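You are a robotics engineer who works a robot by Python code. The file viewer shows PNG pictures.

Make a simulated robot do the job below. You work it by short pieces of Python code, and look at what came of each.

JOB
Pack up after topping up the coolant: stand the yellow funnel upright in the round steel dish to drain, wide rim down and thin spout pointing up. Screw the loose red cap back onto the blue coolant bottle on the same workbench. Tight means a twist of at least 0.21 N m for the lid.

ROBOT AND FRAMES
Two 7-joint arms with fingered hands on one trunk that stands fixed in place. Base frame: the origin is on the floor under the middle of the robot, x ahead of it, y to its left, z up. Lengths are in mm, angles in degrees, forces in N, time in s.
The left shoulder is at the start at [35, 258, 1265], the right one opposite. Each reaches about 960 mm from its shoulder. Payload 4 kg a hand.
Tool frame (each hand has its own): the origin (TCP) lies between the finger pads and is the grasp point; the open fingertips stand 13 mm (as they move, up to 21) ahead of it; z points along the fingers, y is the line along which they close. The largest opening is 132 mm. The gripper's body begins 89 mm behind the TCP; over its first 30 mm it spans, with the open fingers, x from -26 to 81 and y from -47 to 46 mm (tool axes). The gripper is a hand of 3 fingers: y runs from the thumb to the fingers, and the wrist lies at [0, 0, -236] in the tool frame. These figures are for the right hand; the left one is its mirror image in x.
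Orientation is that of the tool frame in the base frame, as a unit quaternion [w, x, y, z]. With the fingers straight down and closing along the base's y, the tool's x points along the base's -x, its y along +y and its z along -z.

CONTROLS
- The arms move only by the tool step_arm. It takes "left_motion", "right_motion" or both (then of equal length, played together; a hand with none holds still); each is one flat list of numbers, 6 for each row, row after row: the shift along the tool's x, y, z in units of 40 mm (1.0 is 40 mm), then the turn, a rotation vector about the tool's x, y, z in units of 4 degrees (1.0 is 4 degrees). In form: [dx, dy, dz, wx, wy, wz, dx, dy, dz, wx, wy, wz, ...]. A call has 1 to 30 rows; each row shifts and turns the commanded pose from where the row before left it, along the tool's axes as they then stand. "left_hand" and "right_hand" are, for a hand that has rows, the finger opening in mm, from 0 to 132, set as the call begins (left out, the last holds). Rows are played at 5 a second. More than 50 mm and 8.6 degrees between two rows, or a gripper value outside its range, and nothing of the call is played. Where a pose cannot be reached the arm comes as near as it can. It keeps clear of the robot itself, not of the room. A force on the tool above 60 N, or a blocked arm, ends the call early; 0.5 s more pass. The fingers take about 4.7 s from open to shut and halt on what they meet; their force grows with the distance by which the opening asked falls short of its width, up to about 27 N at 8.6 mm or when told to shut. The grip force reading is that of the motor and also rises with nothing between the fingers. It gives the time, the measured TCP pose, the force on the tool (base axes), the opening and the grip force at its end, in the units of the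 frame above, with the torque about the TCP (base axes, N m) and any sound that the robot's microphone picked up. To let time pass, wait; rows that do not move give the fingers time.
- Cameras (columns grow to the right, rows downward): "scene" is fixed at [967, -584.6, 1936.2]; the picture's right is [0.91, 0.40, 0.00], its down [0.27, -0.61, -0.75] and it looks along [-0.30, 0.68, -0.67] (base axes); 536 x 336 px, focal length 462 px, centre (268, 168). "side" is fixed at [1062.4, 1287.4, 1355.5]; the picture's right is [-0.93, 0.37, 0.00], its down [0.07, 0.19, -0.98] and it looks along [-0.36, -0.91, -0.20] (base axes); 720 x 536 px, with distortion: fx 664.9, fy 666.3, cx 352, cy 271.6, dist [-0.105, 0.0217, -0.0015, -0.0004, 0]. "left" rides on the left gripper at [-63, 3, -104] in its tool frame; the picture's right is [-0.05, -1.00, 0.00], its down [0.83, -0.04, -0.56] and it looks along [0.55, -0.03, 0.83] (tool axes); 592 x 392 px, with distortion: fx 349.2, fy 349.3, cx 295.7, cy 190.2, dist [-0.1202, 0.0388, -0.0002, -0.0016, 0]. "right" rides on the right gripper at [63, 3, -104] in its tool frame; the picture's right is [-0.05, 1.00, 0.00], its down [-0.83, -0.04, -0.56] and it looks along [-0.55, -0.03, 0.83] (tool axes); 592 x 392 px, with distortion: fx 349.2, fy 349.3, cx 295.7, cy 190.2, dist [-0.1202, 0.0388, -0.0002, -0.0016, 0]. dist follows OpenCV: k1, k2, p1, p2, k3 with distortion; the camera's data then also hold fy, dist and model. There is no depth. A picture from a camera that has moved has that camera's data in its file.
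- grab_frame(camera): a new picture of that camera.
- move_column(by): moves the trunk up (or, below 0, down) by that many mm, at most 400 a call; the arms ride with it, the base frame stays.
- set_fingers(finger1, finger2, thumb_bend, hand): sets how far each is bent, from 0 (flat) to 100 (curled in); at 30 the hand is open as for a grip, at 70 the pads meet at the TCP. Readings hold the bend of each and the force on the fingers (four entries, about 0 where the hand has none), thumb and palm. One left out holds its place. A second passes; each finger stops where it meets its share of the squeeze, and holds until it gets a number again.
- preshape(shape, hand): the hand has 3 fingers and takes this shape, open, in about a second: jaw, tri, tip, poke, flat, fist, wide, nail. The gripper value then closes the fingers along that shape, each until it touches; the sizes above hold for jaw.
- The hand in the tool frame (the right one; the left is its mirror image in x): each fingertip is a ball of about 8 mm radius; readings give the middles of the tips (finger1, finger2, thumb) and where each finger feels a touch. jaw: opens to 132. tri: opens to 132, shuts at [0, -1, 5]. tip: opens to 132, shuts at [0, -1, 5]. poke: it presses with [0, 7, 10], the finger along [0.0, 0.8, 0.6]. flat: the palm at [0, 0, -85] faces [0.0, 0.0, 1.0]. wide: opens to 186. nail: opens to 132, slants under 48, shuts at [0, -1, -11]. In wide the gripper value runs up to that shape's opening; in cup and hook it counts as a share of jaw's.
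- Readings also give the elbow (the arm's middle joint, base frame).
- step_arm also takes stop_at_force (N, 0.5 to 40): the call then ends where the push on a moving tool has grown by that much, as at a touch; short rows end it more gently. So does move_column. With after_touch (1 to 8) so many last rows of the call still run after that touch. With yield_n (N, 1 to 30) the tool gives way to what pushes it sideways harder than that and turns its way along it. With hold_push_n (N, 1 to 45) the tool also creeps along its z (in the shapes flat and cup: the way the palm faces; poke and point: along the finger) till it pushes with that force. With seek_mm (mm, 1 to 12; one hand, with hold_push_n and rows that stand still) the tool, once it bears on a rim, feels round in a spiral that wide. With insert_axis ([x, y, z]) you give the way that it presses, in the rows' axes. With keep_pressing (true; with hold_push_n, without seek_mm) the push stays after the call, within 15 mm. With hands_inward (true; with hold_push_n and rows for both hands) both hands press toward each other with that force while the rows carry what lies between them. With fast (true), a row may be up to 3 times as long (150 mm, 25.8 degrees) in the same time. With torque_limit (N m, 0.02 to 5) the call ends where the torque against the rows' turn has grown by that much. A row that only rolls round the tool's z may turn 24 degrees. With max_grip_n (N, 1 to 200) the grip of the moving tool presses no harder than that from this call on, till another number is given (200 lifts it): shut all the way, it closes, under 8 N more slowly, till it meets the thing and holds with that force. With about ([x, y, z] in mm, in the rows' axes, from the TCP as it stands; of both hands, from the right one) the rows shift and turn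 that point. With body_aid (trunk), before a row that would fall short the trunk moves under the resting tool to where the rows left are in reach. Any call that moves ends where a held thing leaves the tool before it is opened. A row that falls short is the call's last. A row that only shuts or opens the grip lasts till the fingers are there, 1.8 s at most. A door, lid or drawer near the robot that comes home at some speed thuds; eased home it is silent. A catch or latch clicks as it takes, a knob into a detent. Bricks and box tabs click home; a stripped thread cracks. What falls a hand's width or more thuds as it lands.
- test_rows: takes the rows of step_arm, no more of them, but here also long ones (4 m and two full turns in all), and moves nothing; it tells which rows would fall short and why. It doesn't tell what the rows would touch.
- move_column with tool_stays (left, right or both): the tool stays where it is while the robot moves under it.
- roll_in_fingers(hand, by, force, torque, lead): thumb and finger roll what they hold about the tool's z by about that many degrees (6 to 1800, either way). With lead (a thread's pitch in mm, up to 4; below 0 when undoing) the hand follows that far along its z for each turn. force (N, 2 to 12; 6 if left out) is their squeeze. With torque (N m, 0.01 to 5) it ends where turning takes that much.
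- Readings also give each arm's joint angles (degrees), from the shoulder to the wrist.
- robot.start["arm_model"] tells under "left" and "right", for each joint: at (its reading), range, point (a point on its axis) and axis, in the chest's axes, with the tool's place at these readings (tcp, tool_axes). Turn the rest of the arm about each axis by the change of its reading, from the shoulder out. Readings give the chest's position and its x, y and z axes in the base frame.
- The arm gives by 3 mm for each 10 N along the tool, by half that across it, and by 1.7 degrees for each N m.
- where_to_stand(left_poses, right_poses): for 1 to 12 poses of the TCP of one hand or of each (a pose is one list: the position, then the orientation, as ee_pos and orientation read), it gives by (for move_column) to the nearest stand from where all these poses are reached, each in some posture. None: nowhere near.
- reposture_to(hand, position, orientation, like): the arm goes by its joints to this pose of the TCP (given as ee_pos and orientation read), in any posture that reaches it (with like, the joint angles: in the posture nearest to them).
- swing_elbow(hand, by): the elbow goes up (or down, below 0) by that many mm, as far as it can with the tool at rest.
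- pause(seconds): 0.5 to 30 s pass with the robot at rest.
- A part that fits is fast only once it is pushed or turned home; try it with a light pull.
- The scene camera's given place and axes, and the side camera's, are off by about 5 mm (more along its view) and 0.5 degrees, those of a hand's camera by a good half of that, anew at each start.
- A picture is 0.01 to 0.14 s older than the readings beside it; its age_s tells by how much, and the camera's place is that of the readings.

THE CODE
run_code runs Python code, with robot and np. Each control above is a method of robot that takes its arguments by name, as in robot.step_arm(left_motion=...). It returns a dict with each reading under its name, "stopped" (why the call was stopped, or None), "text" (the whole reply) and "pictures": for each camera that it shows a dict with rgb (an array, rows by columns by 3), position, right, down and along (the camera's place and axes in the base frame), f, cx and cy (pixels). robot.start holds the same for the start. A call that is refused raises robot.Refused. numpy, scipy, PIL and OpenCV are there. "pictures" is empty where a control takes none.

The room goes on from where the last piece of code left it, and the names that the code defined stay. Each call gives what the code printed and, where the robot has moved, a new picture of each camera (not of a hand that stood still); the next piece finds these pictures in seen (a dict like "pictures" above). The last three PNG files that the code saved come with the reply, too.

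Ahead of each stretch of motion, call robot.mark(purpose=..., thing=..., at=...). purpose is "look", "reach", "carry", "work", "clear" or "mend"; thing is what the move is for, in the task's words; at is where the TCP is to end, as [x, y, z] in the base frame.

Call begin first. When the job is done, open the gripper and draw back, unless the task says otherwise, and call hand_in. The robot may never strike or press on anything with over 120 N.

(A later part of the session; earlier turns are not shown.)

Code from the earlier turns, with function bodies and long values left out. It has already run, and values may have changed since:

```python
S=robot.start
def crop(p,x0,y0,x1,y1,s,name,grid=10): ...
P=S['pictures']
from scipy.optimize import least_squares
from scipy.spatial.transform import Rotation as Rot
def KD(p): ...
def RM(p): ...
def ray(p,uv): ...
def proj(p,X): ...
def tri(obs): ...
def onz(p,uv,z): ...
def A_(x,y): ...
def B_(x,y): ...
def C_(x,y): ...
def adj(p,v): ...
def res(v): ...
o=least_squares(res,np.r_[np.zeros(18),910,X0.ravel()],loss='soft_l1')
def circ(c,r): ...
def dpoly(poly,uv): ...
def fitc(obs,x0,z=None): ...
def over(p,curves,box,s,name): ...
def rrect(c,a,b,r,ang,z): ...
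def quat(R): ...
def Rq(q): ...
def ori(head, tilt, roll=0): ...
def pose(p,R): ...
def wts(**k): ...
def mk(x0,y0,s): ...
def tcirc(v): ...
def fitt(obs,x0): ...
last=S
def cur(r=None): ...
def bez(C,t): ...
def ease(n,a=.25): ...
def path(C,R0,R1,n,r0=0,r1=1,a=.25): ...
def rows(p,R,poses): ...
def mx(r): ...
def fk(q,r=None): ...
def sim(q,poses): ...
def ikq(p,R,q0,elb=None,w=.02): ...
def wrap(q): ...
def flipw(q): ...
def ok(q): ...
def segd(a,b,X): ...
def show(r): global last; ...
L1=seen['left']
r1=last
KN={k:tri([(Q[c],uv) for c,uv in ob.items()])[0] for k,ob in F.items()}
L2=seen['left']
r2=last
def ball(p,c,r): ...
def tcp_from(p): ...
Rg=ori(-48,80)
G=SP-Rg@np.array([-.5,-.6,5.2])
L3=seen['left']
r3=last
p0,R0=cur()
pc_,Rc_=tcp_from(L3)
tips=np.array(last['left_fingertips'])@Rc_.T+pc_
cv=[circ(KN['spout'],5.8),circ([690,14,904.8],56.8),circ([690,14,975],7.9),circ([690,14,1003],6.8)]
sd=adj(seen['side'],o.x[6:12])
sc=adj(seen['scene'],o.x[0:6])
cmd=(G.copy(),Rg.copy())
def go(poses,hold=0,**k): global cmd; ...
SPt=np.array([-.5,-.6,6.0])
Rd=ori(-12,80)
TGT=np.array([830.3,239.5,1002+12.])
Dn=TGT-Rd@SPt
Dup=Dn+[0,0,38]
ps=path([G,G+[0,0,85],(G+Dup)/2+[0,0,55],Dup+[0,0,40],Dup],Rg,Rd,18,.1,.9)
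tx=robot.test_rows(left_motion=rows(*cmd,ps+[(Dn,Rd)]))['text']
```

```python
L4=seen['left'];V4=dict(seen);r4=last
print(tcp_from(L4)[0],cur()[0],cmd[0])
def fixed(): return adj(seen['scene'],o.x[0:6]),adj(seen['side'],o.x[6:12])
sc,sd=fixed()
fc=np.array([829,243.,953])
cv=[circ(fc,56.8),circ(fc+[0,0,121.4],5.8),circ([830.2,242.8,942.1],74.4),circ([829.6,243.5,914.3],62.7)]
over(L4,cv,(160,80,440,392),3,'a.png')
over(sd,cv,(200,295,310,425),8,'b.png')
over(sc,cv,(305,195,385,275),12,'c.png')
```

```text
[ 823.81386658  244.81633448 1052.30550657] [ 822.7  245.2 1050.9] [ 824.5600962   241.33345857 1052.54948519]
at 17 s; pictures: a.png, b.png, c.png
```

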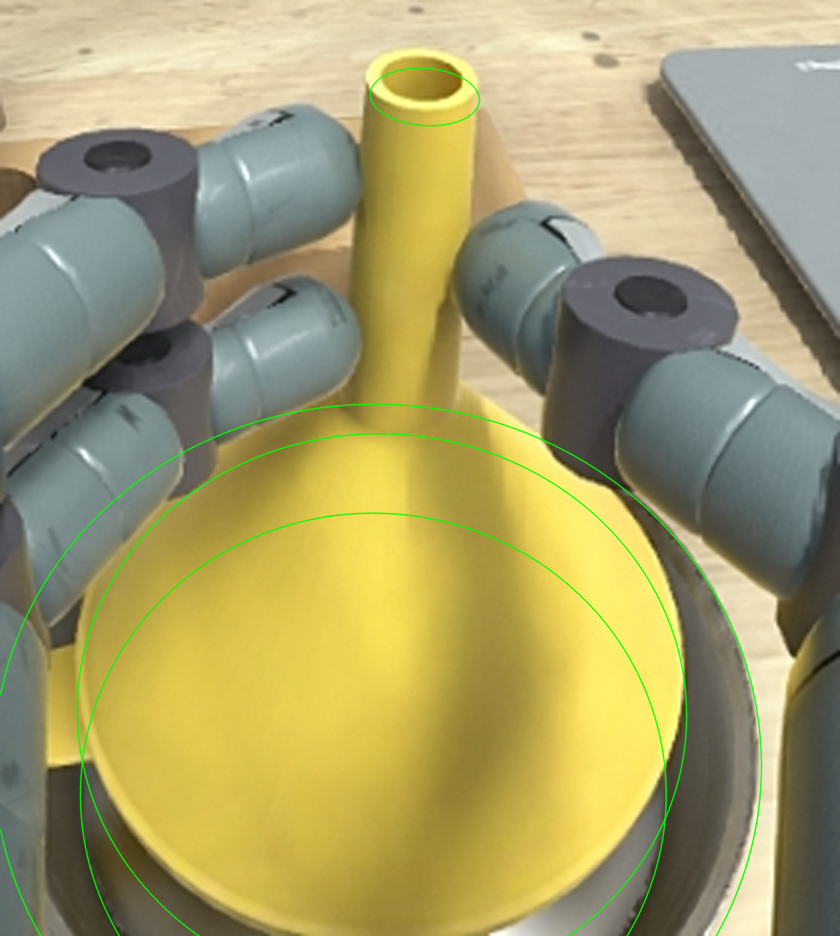

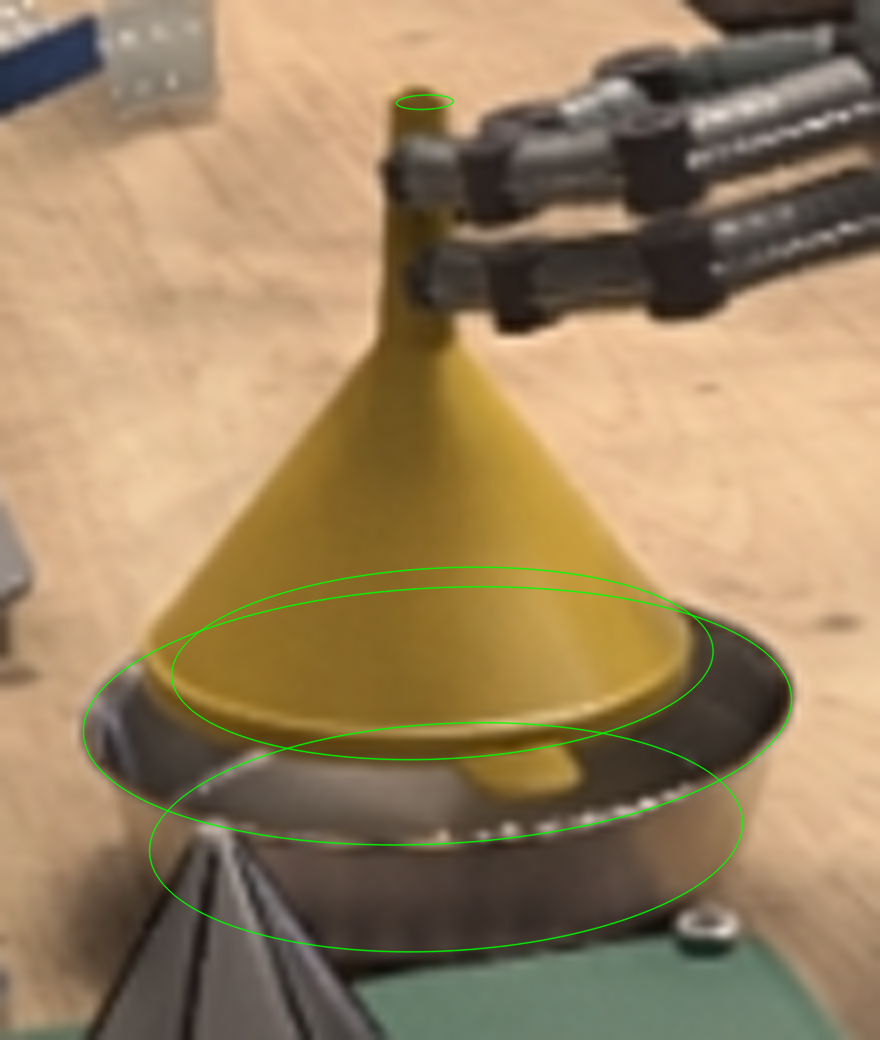

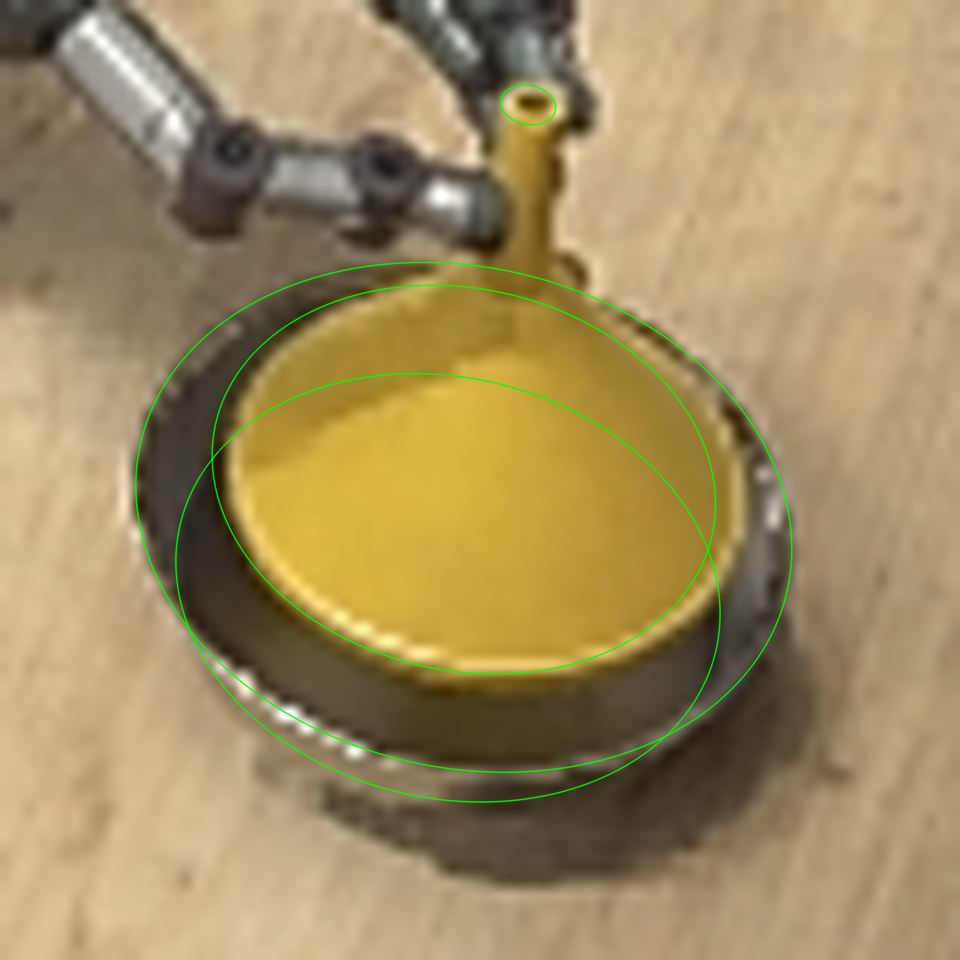

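```python
Rd2=ori(-12,78)
c0=cmd[0];e1=c0+[-1,-3.5,-44]
ps=[(c0+[-.5,-2,-4],ori(-12,79)),(c0+[-1,-3.5,-9],Rd2)]+[(c0+[-1,-3.5,-z],Rd2) for z in (14,19,24,29,33,36,38,40,42,44)]
r=go(ps,stop_at_force=2.5)
print(r['text'][:300])
```

```text
(12, np.float64(5.2), np.float64(1.0))
t 18.1
stopped stopped in row 5 (left hand): the force on the tool changed by as much as was asked; the commanded pose now lies on the row's line, as far along as the tool got
left_ee_pos [822.2, 240.5, 1037.3]
left_orientation [0.625, 0.082, 0.774, -0.062]
left_force [-0.6, -0.6, 0.6]
left_wrist_torque [0.07, -0.01, 0.0]
left_width 12.1
left_finger_force 9.0
left_finger forces [2.5, 4.6, 0.1, 0.0, 6.5, 0.0]
left_fingertips [[-12.0, 12.4, 4.3], [12.2, 12.8, 5.1], [-0.1, -14.7, 3.5]]
left_joint angles [42.6, 31.5, -44.3, 80.6, -4.2, -23.5, 142.0]
left_elbow [239.0, 416.7, 1043.7]
chest position [-1.1, 1.0, 1266.4]
left_touch [[-11.2, 5.4, 5.2], [12.3, 7.9, 7.4], [-1.3, -9.6, 6.1]]
left joints allow a turn about the tool's z of [360.0, -110.0]
stopped in row 5 (left hand) the force on the tool changed by as much as was asked; the commanded pose now lies on the row's line, as far along as the tool got
err [-1.4  2.7 28.8] [0.41 0.12 0.21]
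t: 18.1
left_ee_pos: [822.2, 240.5, 1037.3]
left_orientation: [0.625, 0.082, 0.774, -0.062]
left_force: [-0.6, -0.6, 0.6]
left_wrist_torque: [0.07, -0.01, 0.0]
left_width: 12.1
left_finger_force: 9.0
left_shape: tip
left_bend: [68.0, 67.0, 66.0]
left_finger forces: [2.5, 4.6, 0.1, 0.0, 6.5, 0.0]
lef
at 18 s; pictures: scene, left, side
```

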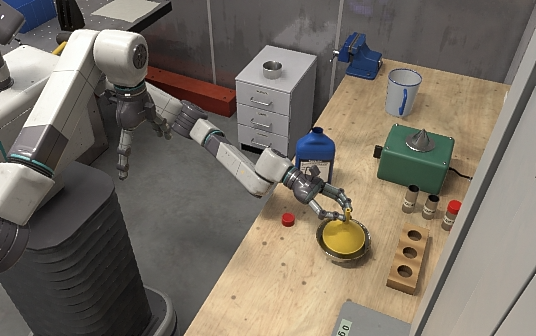

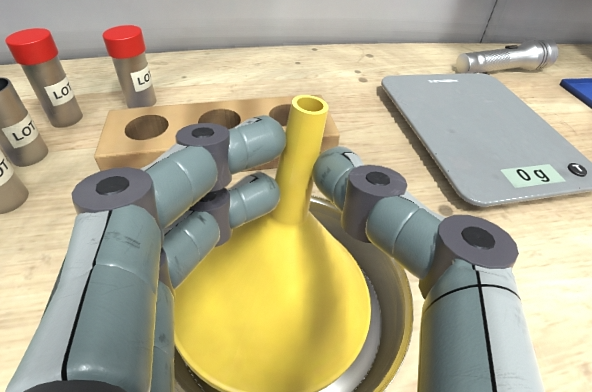

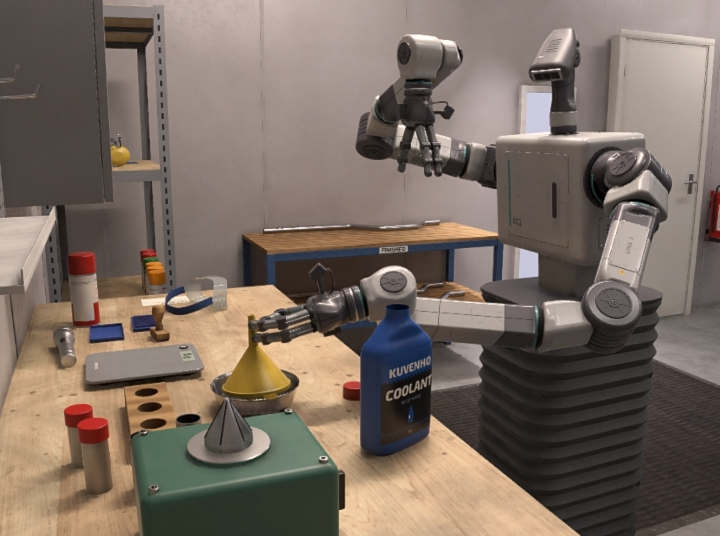

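```python
L5=seen['left'];V5=dict(seen);r5=last
sc,sd=fixed()
cv=[circ([830.2,242.8,942.1],74.4),circ([829.6,243.5,914.3],62.7)]
over(L5,cv,(160,80,440,392),3,'a.png')
crop(sd,200,305,310,425,9,'b.png')
crop(sc,305,195,385,275,12,'c.png')
b1=mk(190,15,7)
for q in [(309,598),(318,575),(335,650),(365,661),(395,541),(435,645)]:
    X=onz(L1,b1(*q),904);print(X.round(1),np.linalg.norm(X[:2]-[690,14]).round(1),np.degrees(np.arctan2(X[1]-14,X[0]-690)).round(1))
for q in [(406,480),(1022,500),(715,790),(715,208)]:
    X=onz(L1,b1(*q),904);print(X.round(1),np.linalg.norm(X[:2]-[690,14]).round(1))
```

```text
[735.1  77.5 904. ] 77.9 54.6
[736.7  73.  904. ] 75.3 51.7
[724.9  82.2 904. ] 76.6 62.9
[719.2  80.5 904. ] 72.6 66.3
[730.   59.1 904. ] 60.3 48.4
[711.3  70.1 904. ] 60.0 69.2
[736.2  48.5 904. ] 57.7
[645.4 -20.8 904. ] 56.6
[654.5  59.8 904. ] 57.9
[726.9 -31.6 904. ] 58.7
at 18 s; pictures: a.png, b.png, c.png
```

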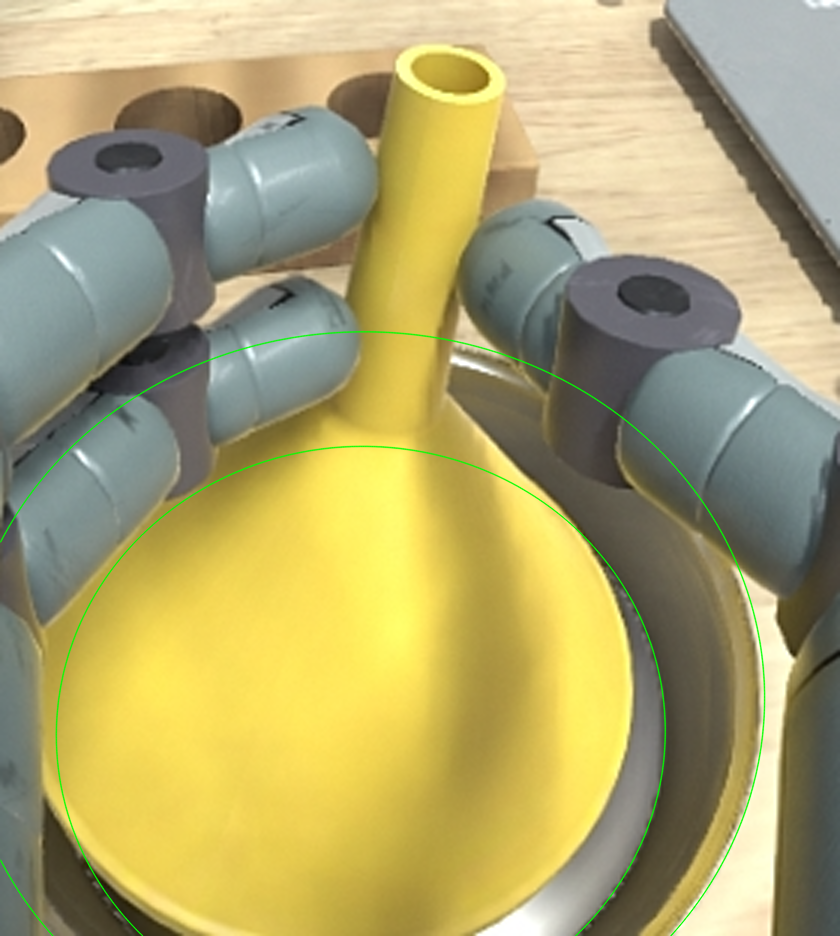

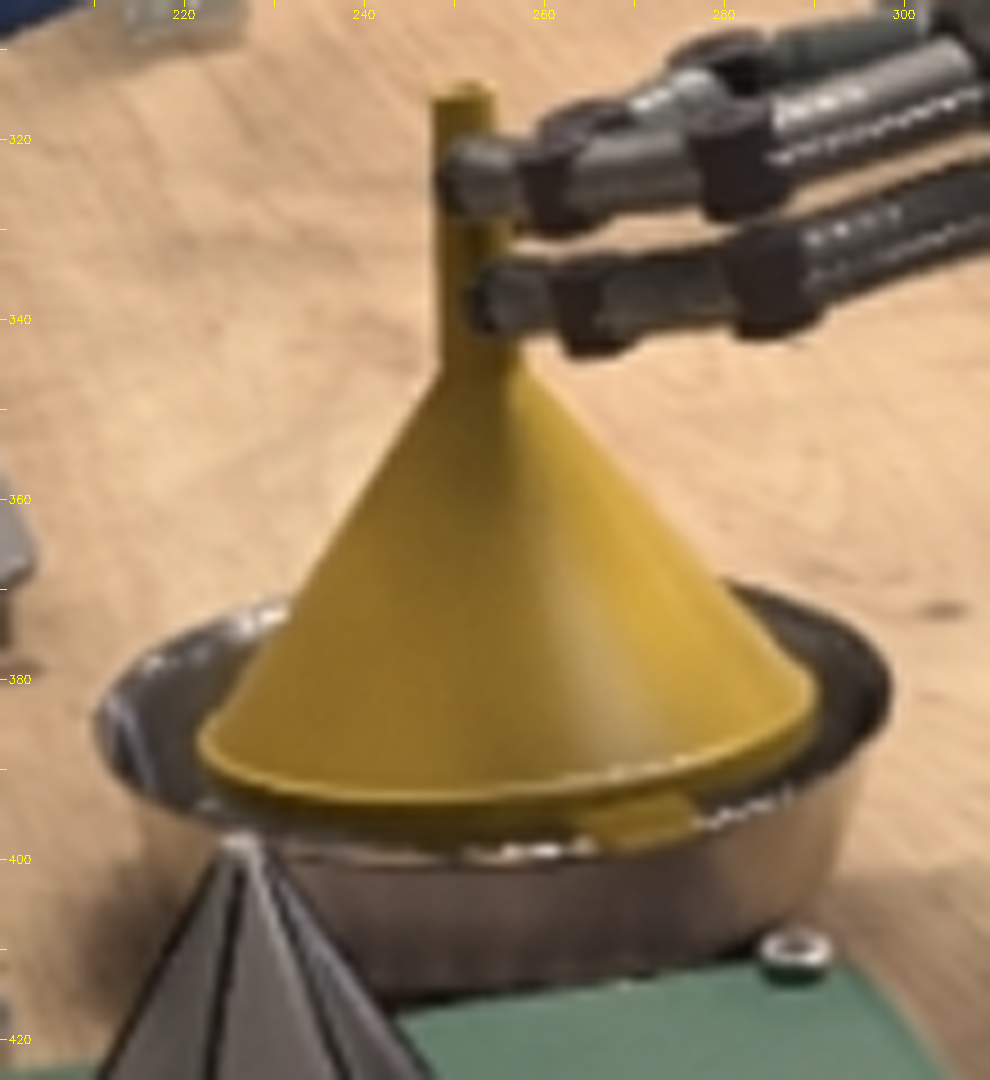

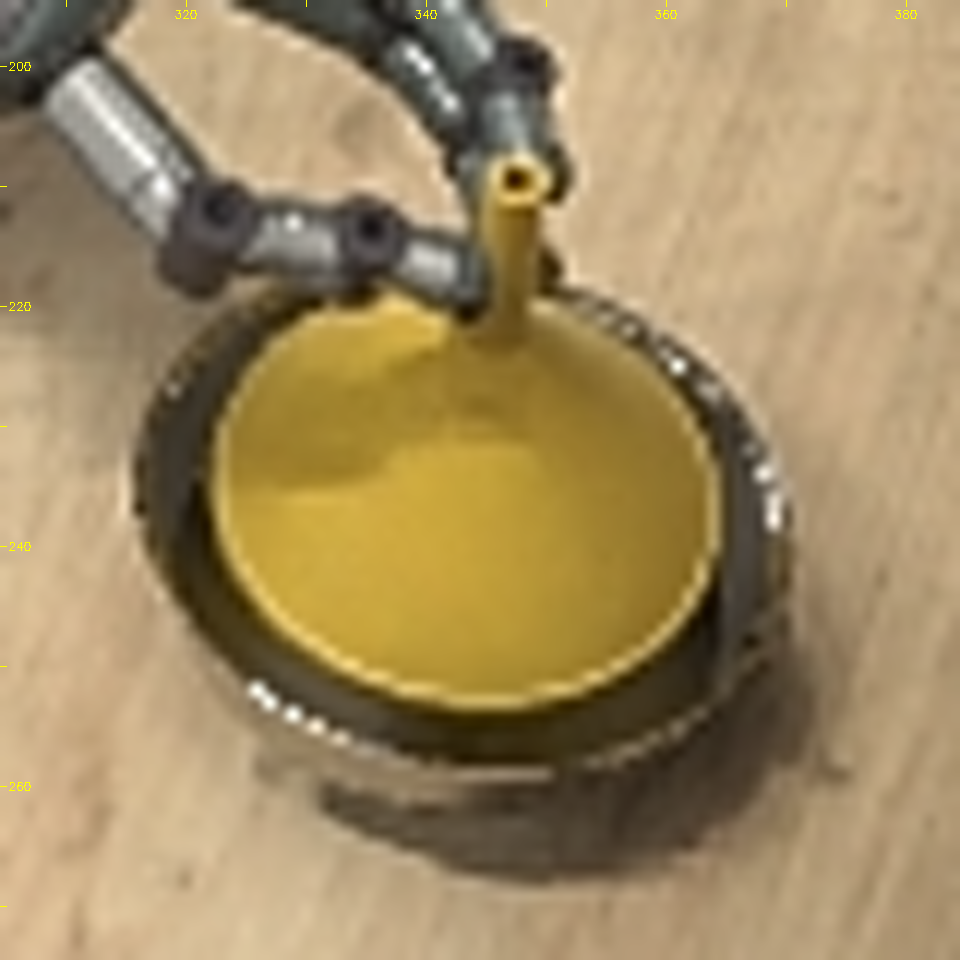

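```python
def fmodel(v):
    Rf=Rot.from_rotvec(np.radians([v[3],v[4],0])).as_matrix()
    return circ([0,0,3],56.8)@Rf.T+v[:3],Rf@[0,0,124.3]+v[:3],Rf
def ffit(obs,x0):
    def f(v):
        ring,top,_=fmodel(v);r=[]
        for p,pts,tp,hand in obs:
            if hand: p=adj(p,np.r_[v[5:8],0,0,0])
            pl=proj(p,ring);r+=[dpoly(pl,np.array(u)) for u in pts]
            if tp is not None: r+=list(proj(p,top)[0]-tp)
        return r+list(v[5:8]/2.)
    oo=least_squares(f,np.r_[x0,0,0,0]);print(oo.x.round(1),np.abs(oo.fun).max().round(1));return oo.x
a=mk(305,195,12);b=mk(200,305,9);c=mk(160,80,3)
v=ffit([(sd,[b(*q) for q in [(198,742),(260,780),(420,799),(620,778),(750,744),(817,692)]],b(462,95),0),
(sc,[a(*q) for q in [(211,470),(724,520),(485,710),(290,628),(660,650),(260,350),(660,385)]],a(517,179),0),
(L5,[c(*q) for q in [(633,690),(590,830),(500,910),(120,890),(50,800),(600,560)]],c(450,73),1)],[828,250,938,6,1])
Rf=fmodel(v)[2];td=np.array([np.cos(np.radians(93)),np.sin(np.radians(93)),0])
for nm,q in [('tab',78*td),('opp',-57*td)]:
    X=Rf@q+v[:3];print(nm,X.round(1),np.linalg.norm(X[:2]-[830,243.2]).round(1))
print(tcp_from(L5)[0],cur()[0])
crop(L1,10,80,145,200,9,'a.png')
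crop(L5,290,180,430,392,5,'b.png')
```

```text
[829.8 247.7 938.6   6.   -0.7   1.2  -1.9   1.7] 2.1
tab [825.6 325.1 946.6] 82.1
opp [832.8 191.1 932.7] 52.2
[ 821.00510033  241.32672043 1035.77964686] [ 822.2  240.5 1037.3]
at 18 s; pictures: a.png, b.png
```

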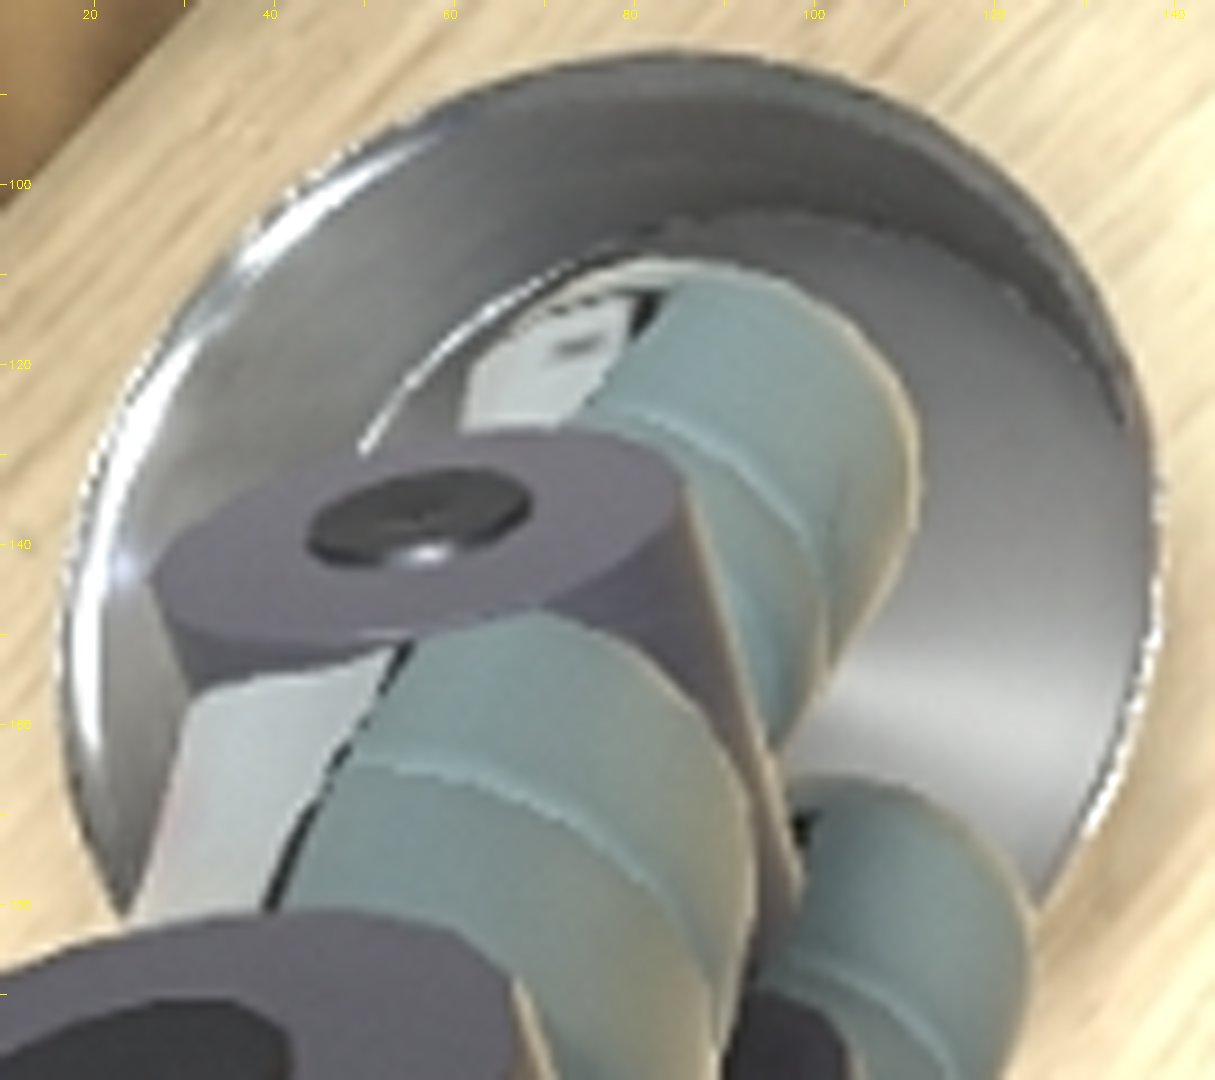

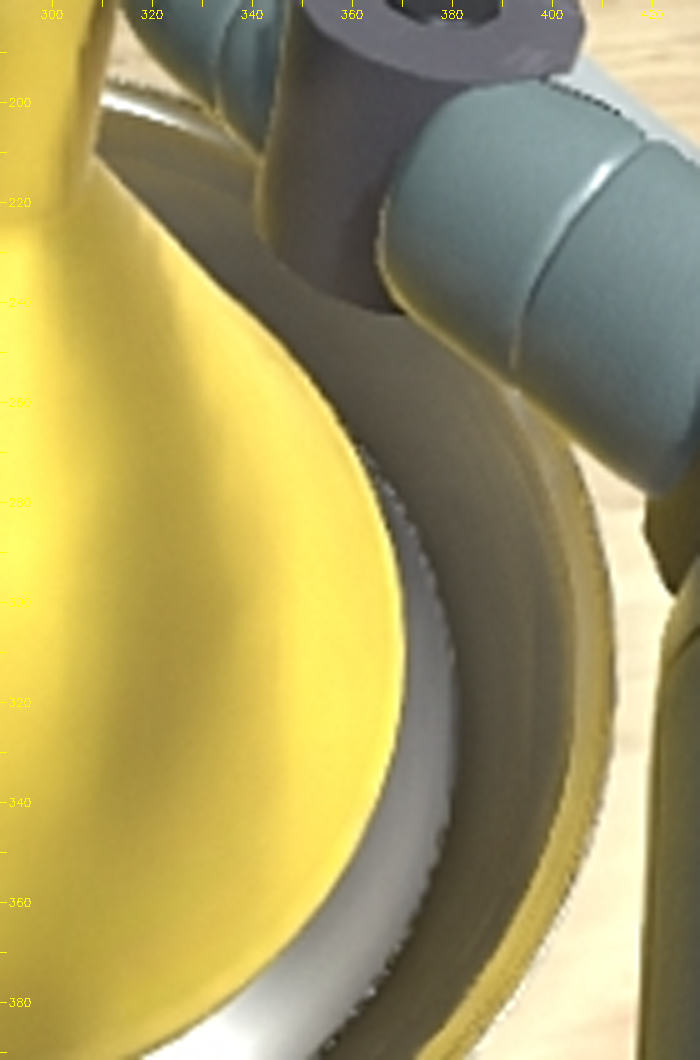

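```python
c1=np.array([821.8,240.7,1036.8]);cmd=(c1,Rd2)
robot.mark(purpose='mend',thing='yellow funnel',at=(c1+[.5,-12,-16]).tolist())
r=go([(c1+[0,-3,2],Rd2),(c1+[.3,-7,2.5],Rd2),(c1+[.5,-9,2.5],Rd2)])
```

```text
(3, np.float64(4.0), np.float64(0.0))
t 19.0
stopped None
left_ee_pos [823.7, 232.5, 1037.3]
left_orientation [0.625, 0.083, 0.774, -0.063]
left_force [-1.4, -0.5, -0.8]
left_wrist_torque [0.02, 0.02, 0.0]
left_width 12.4
left_finger_force 9.2
left_finger forces [2.9, 3.7, 0.0, 0.0, 6.2, 0.0]
left_fingertips [[-12.8, 13.2, 5.9], [12.2, 12.8, 5.1], [0.2, -14.3, 4.3]]
left_joint angles [42.9, 30.6, -44.3, 80.6, -4.5, -24.3, 141.8]
left_elbow [239.9, 411.2, 1039.5]
chest position [-0.9, 0.9, 1266.4]
left_touch [[-11.5, 6.4, 4.4], [10.5, 8.0, 7.8], [-0.9, -7.4, 6.9]]
left joints allow a turn about the tool's z of [360.0, -110.0]
err [ 1.4  0.8 -2. ] [0.39 0.12 0.05]
at 19 s; pictures: scene, left, side
```

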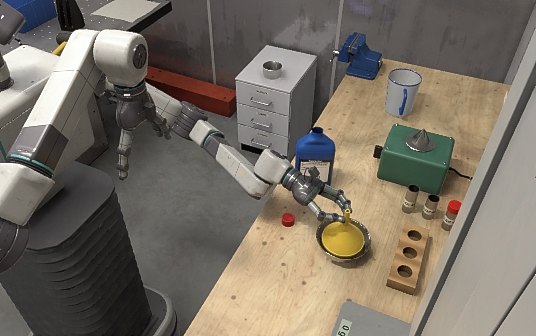

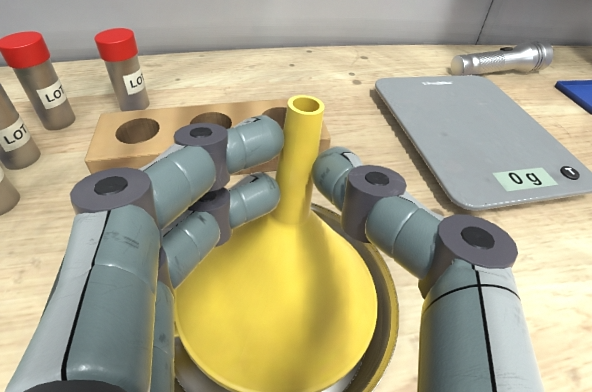

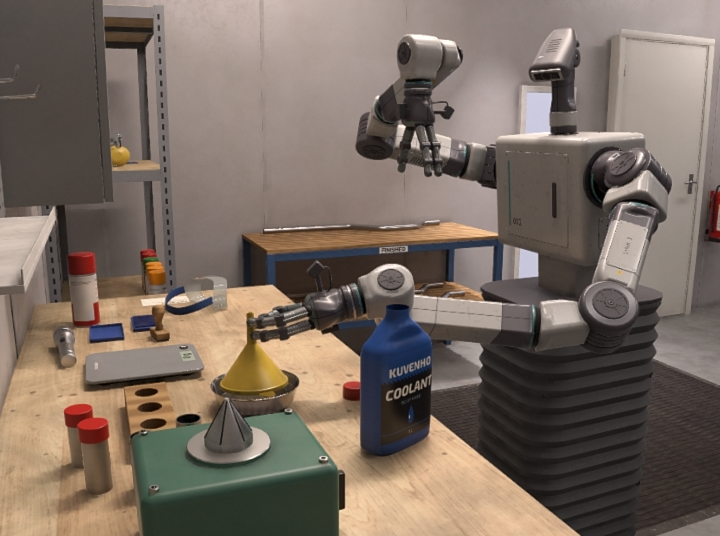

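```python
L6=seen['left'];sc,sd=fixed()
def fcurves(v):
    ring,top,Rf=fmodel(np.array(v,float));tn=np.cross([0,0,1.],td)
    tab=np.array([57*td+10*tn,74*td+10*tn,78*td+4*tn,78*td-4*tn,74*td-10*tn,57*td-10*tn])@Rf.T+v[:3]
    return [ring,circ([0,0,0],5.8)@Rf.T+top,tab]
v=[830.3,235.3,940.3,3.8,-.5]
cv=fcurves(v)+[circ([830.2,242.8,942.1],74.4)]
over(L6,cv,(160,80,440,392),3,'a.png');over(sd,cv,(200,305,310,425),9,'b.png');over(sc,cv,(305,195,385,275),12,'c.png')
```

```text
at 19 s; pictures: a.png, b.png, c.png
```

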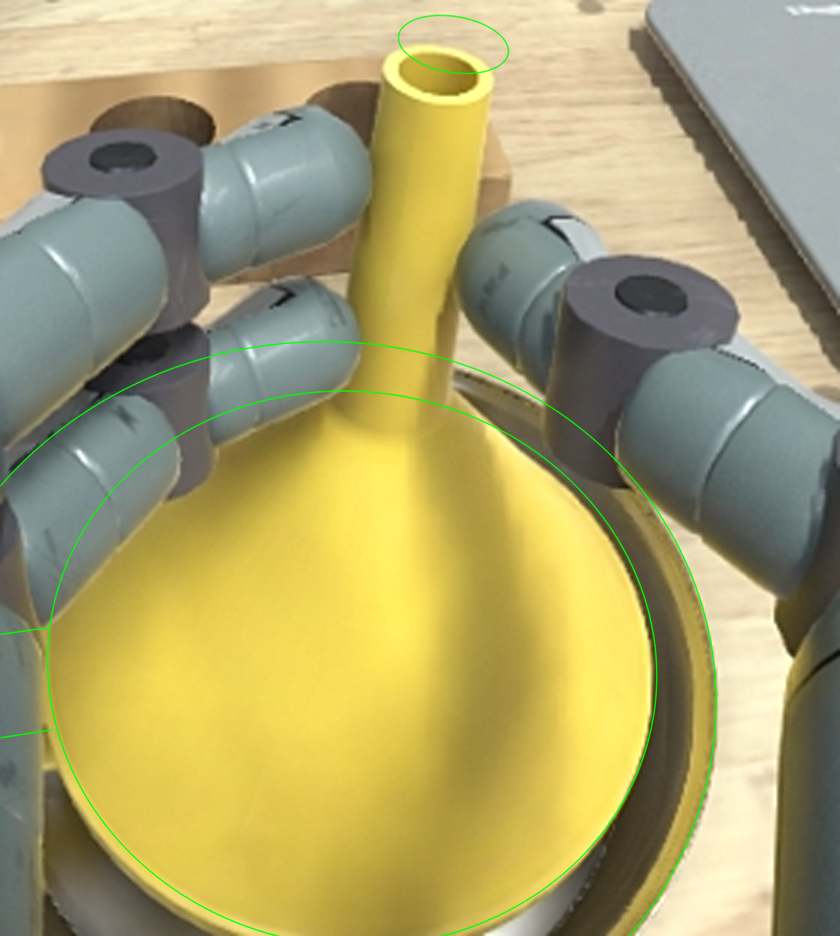

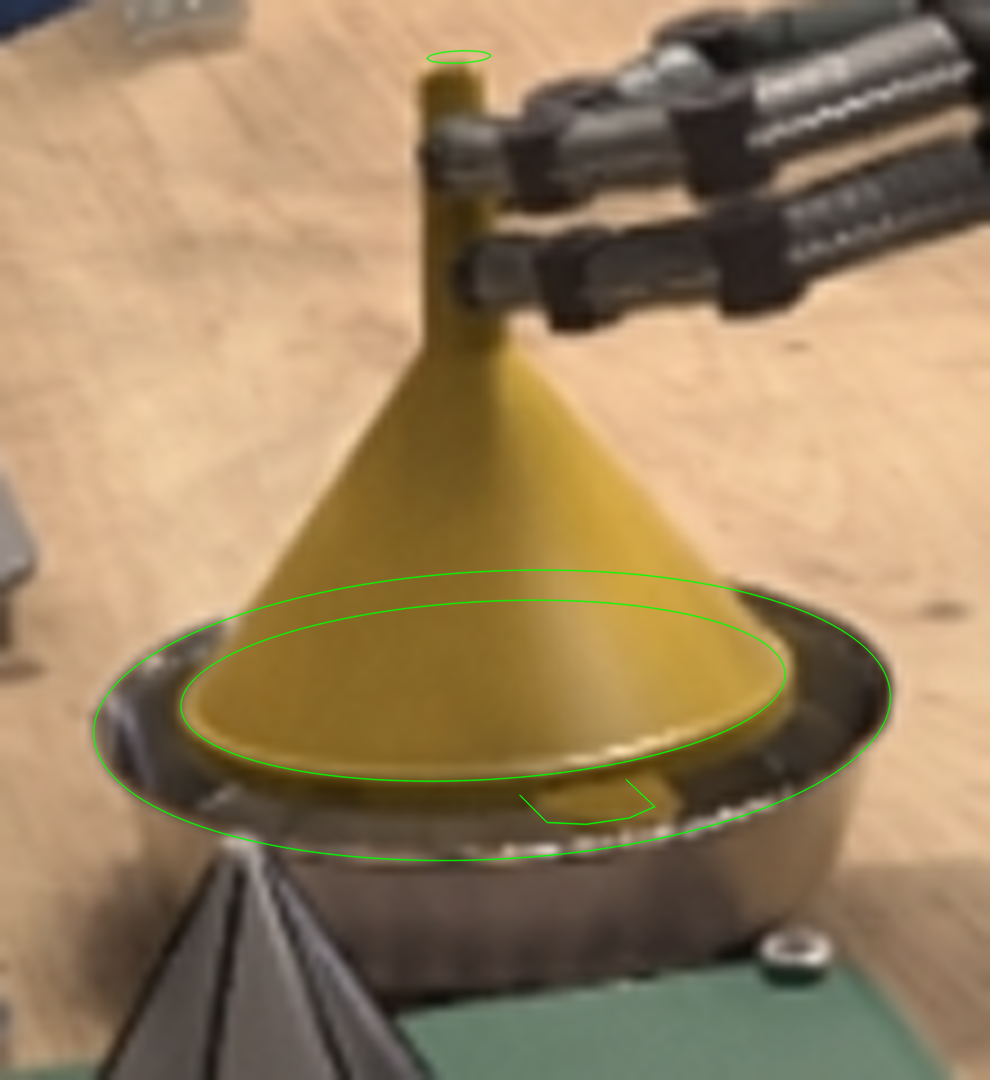

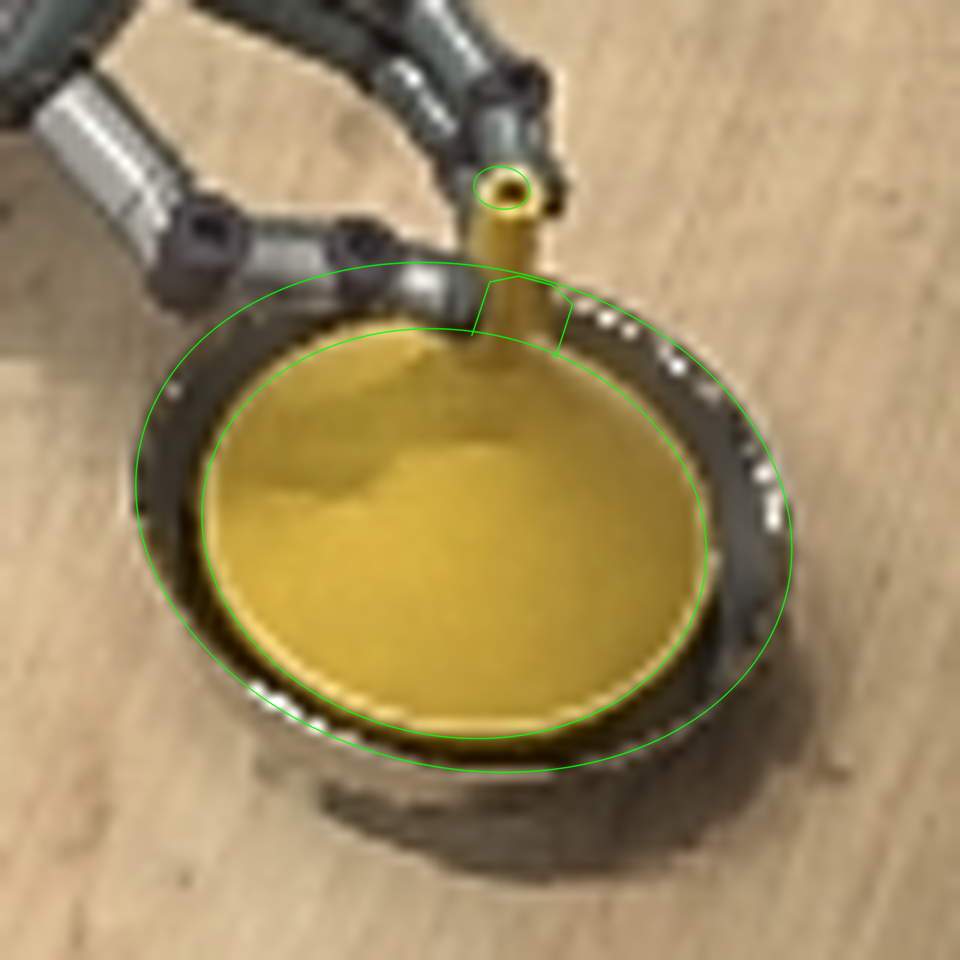

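```python
c1=cmd[0].copy()
robot.mark(purpose='carry',thing='yellow funnel',at=(c1+[.5,-2,-14]).tolist())
ps=[(c1+[.4,-1.6,-1.5],Rd2),(c1+[.6,-2.2,-4],Rd2)]+[(c1+[.6,-2.2,-z],Rd2) for z in (6.5,8.5,10.5,12,13.5,15,16.5,18,19.5,21,22.5,24,25.5)]
r=go(ps,stop_at_force=2.2)
print(c1-cur()[0])
```

```text
(15, np.float64(2.6), np.float64(0.0))
t 20.7
stopped stopped in row 6 (left hand): the force on the tool changed by as much as was asked; the commanded pose now lies on the row's line, as far along as the tool got
left_ee_pos [824.5, 230.9, 1029.8]
left_orientation [0.625, 0.081, 0.774, -0.063]
left_force [0.3, 0.1, -0.2]
left_wrist_torque [0.03, 0.0, -0.03]
left_width 9.2
left_finger_force 8.8
left_finger forces [0.0, 0.0, 0.0, 0.0, 0.0, 0.1]
left_fingertips [[-11.5, 8.7, 4.4], [12.0, 7.9, 2.7], [-0.7, -7.9, 2.1]]
left_joint angles [42.1, 29.5, -43.5, 79.6, -5.6, -23.5, 141.6]
left_elbow [241.2, 407.7, 1034.0]
chest position [-1.0, 1.0, 1266.4]
left joints allow a turn about the tool's z of [360.0, -110.0]
stopped in row 6 (left hand) the force on the tool changed by as much as was asked; the commanded pose now lies on the row's line, as far along as the tool got
err [ 1.6  1.4 16. ] [0.25 0.13 0.22]
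[-2.2  0.8  9.5]
at 21 s; pictures: scene, left, side
```

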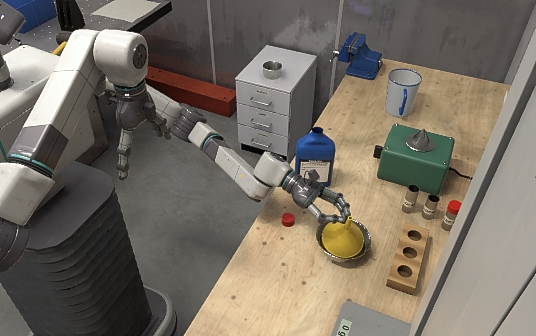

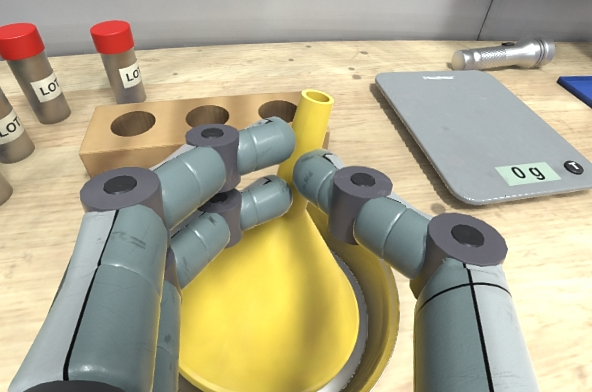

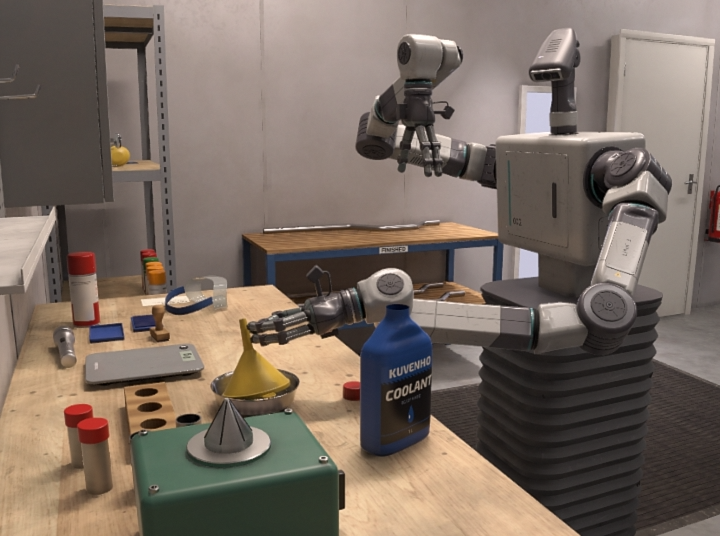

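```python
L7=seen['left'];sc,sd=fixed();r7=last
cv=[circ([830.2,242.8,942.1],74.4)]
over(L7,cv,(160,80,440,392),3,'a.png');over(sd,cv,(200,305,310,425),9,'b.png');over(sc,cv,(305,195,385,275),12,'c.png')
print(tcp_from(L7)[0])
```

```text
[ 823.12164655  230.06044213 1030.03086189]
at 21 s; pictures: a.png, b.png, c.png
```

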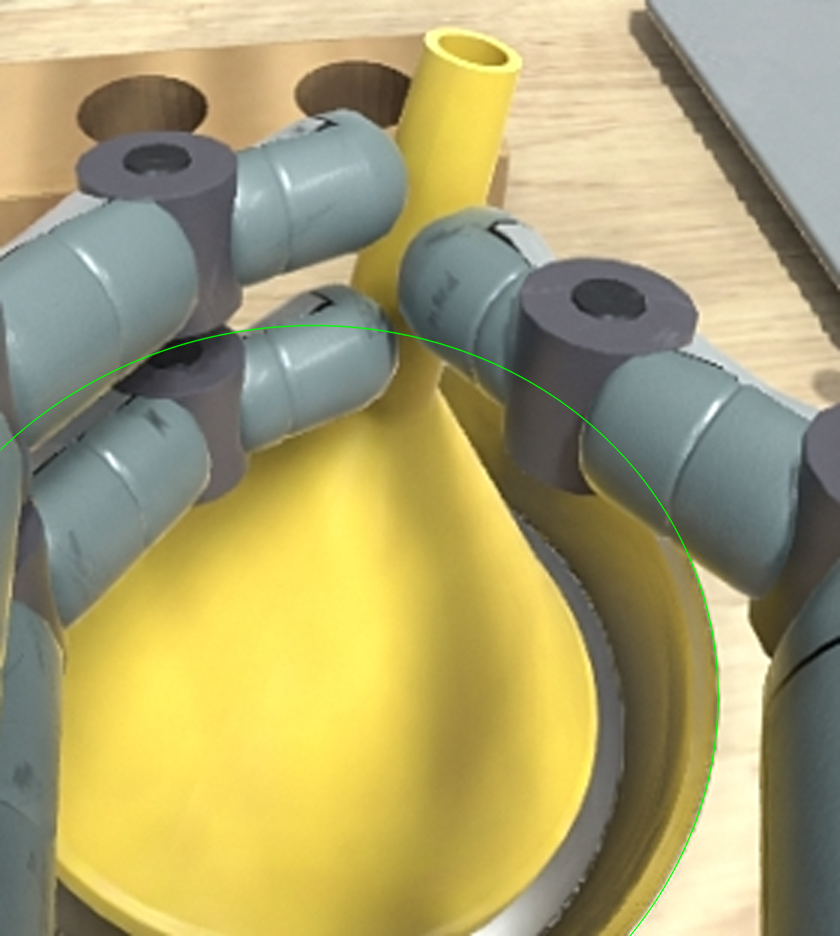

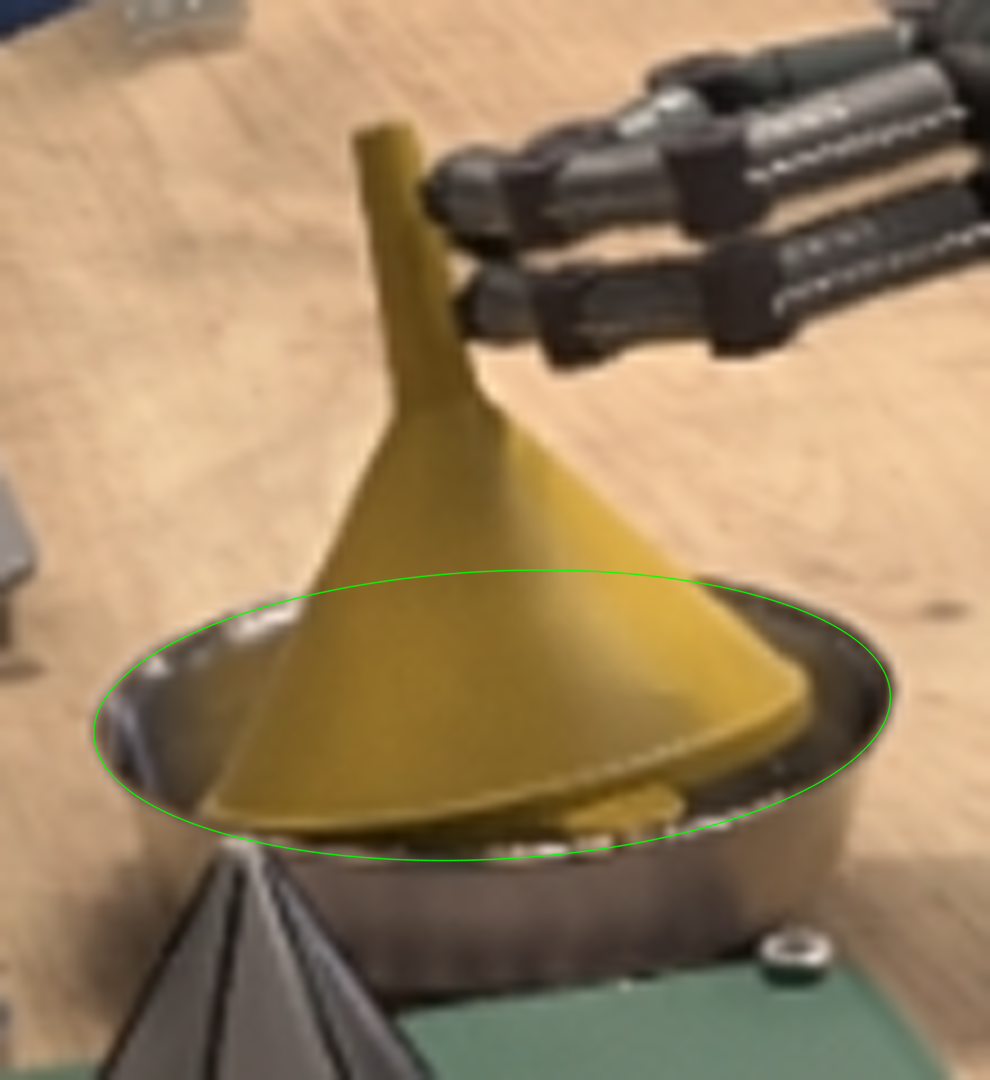

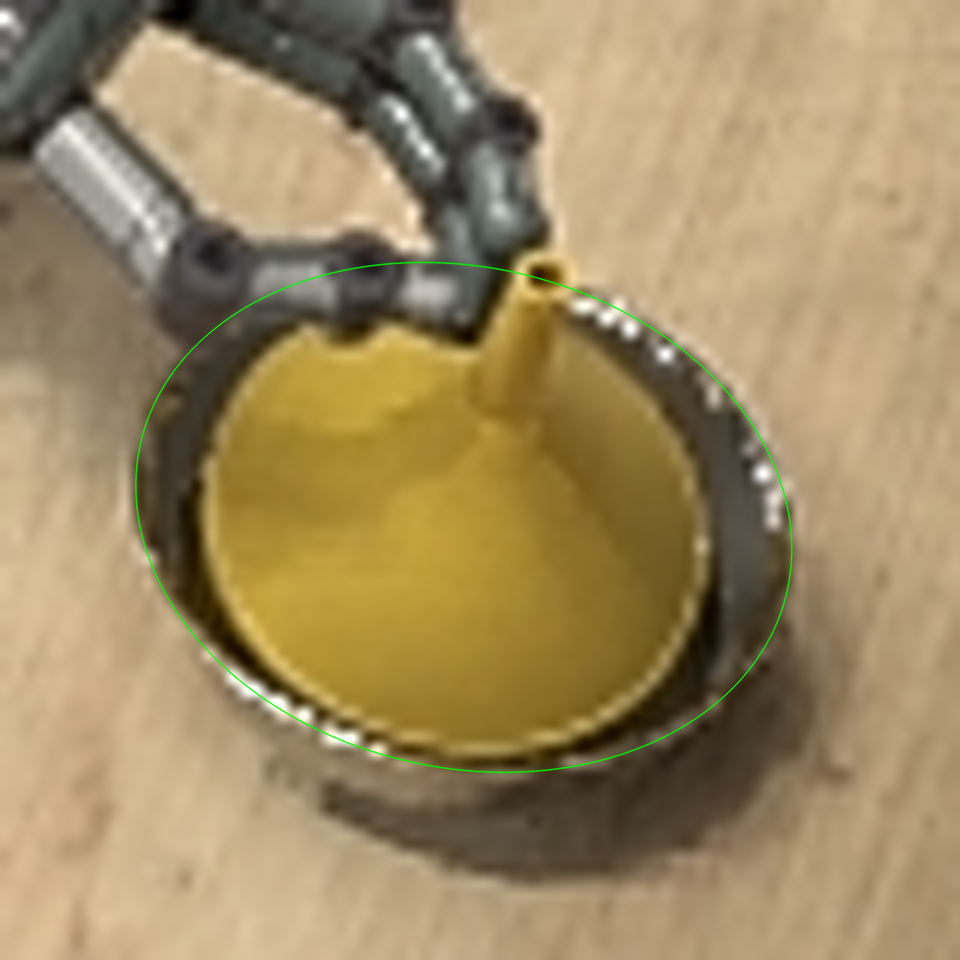

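```python
def fmodel(v):
    Rf=Rot.from_rotvec(np.radians([v[3],v[4],0])).as_matrix()
    return circ([0,0,5],57.3)@Rf.T+v[:3],Rf@[0,0,124.3]+v[:3],Rf
td=np.array([np.cos(np.radians(96)),np.sin(np.radians(96)),0])
v7=ffit([(sd,[b(*q) for q in [(200,812),(260,826),(400,822),(550,790),(700,745),(808,688)]],b(383,130),0),
(sc,[a(*q) for q in [(199,500),(711,550),(490,757),(270,660),(640,695),(270,342),(660,400)]],a(541,276),0),
(L7,[c(*q) for q in [(598,720),(560,850),(480,925),(160,930),(60,870),(565,595)]],c(473,51),1)],[828,240,928,9,7])
def report(v):
    ring,top,Rf=fmodel(v);print('tilt',np.degrees(np.arccos(Rf[2,2])).round(1),'top',top.round(1),'low',(circ([0,0,0],57.3)@Rf.T+v[:3])[:,2].min().round(1))
    for nm,q in [('tab',78*td),('opp',-57.3*td)]:
        X=Rf@q+v[:3];print(nm,X.round(1),np.linalg.norm(X[:2]-[830,243.2]).round(1))
report(v7)
cv=fcurves(v7)+[circ([830.2,242.8,942.1],74.4),circ([829.6,243.5,914.3],62.7)]
over(adj(L7,np.r_[v7[5:8],0,0,0]),cv,(160,80,440,392),3,'a.png');over(sd,cv,(200,305,310,425),9,'b.png');over(sc,cv,(305,195,385,275),12,'c.png')
```

```text
[828.5 244.7 930.1  11.7   6.3  -0.2   0.3   2. ] 1.6
tilt 13.3 top [ 842.   219.5 1051.1] low 916.9
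tab [821.3 320.5 946.7] 77.8
opp [833.8 188.9 917.9] 54.4
at 21 s; pictures: a.png, b.png, c.png
```

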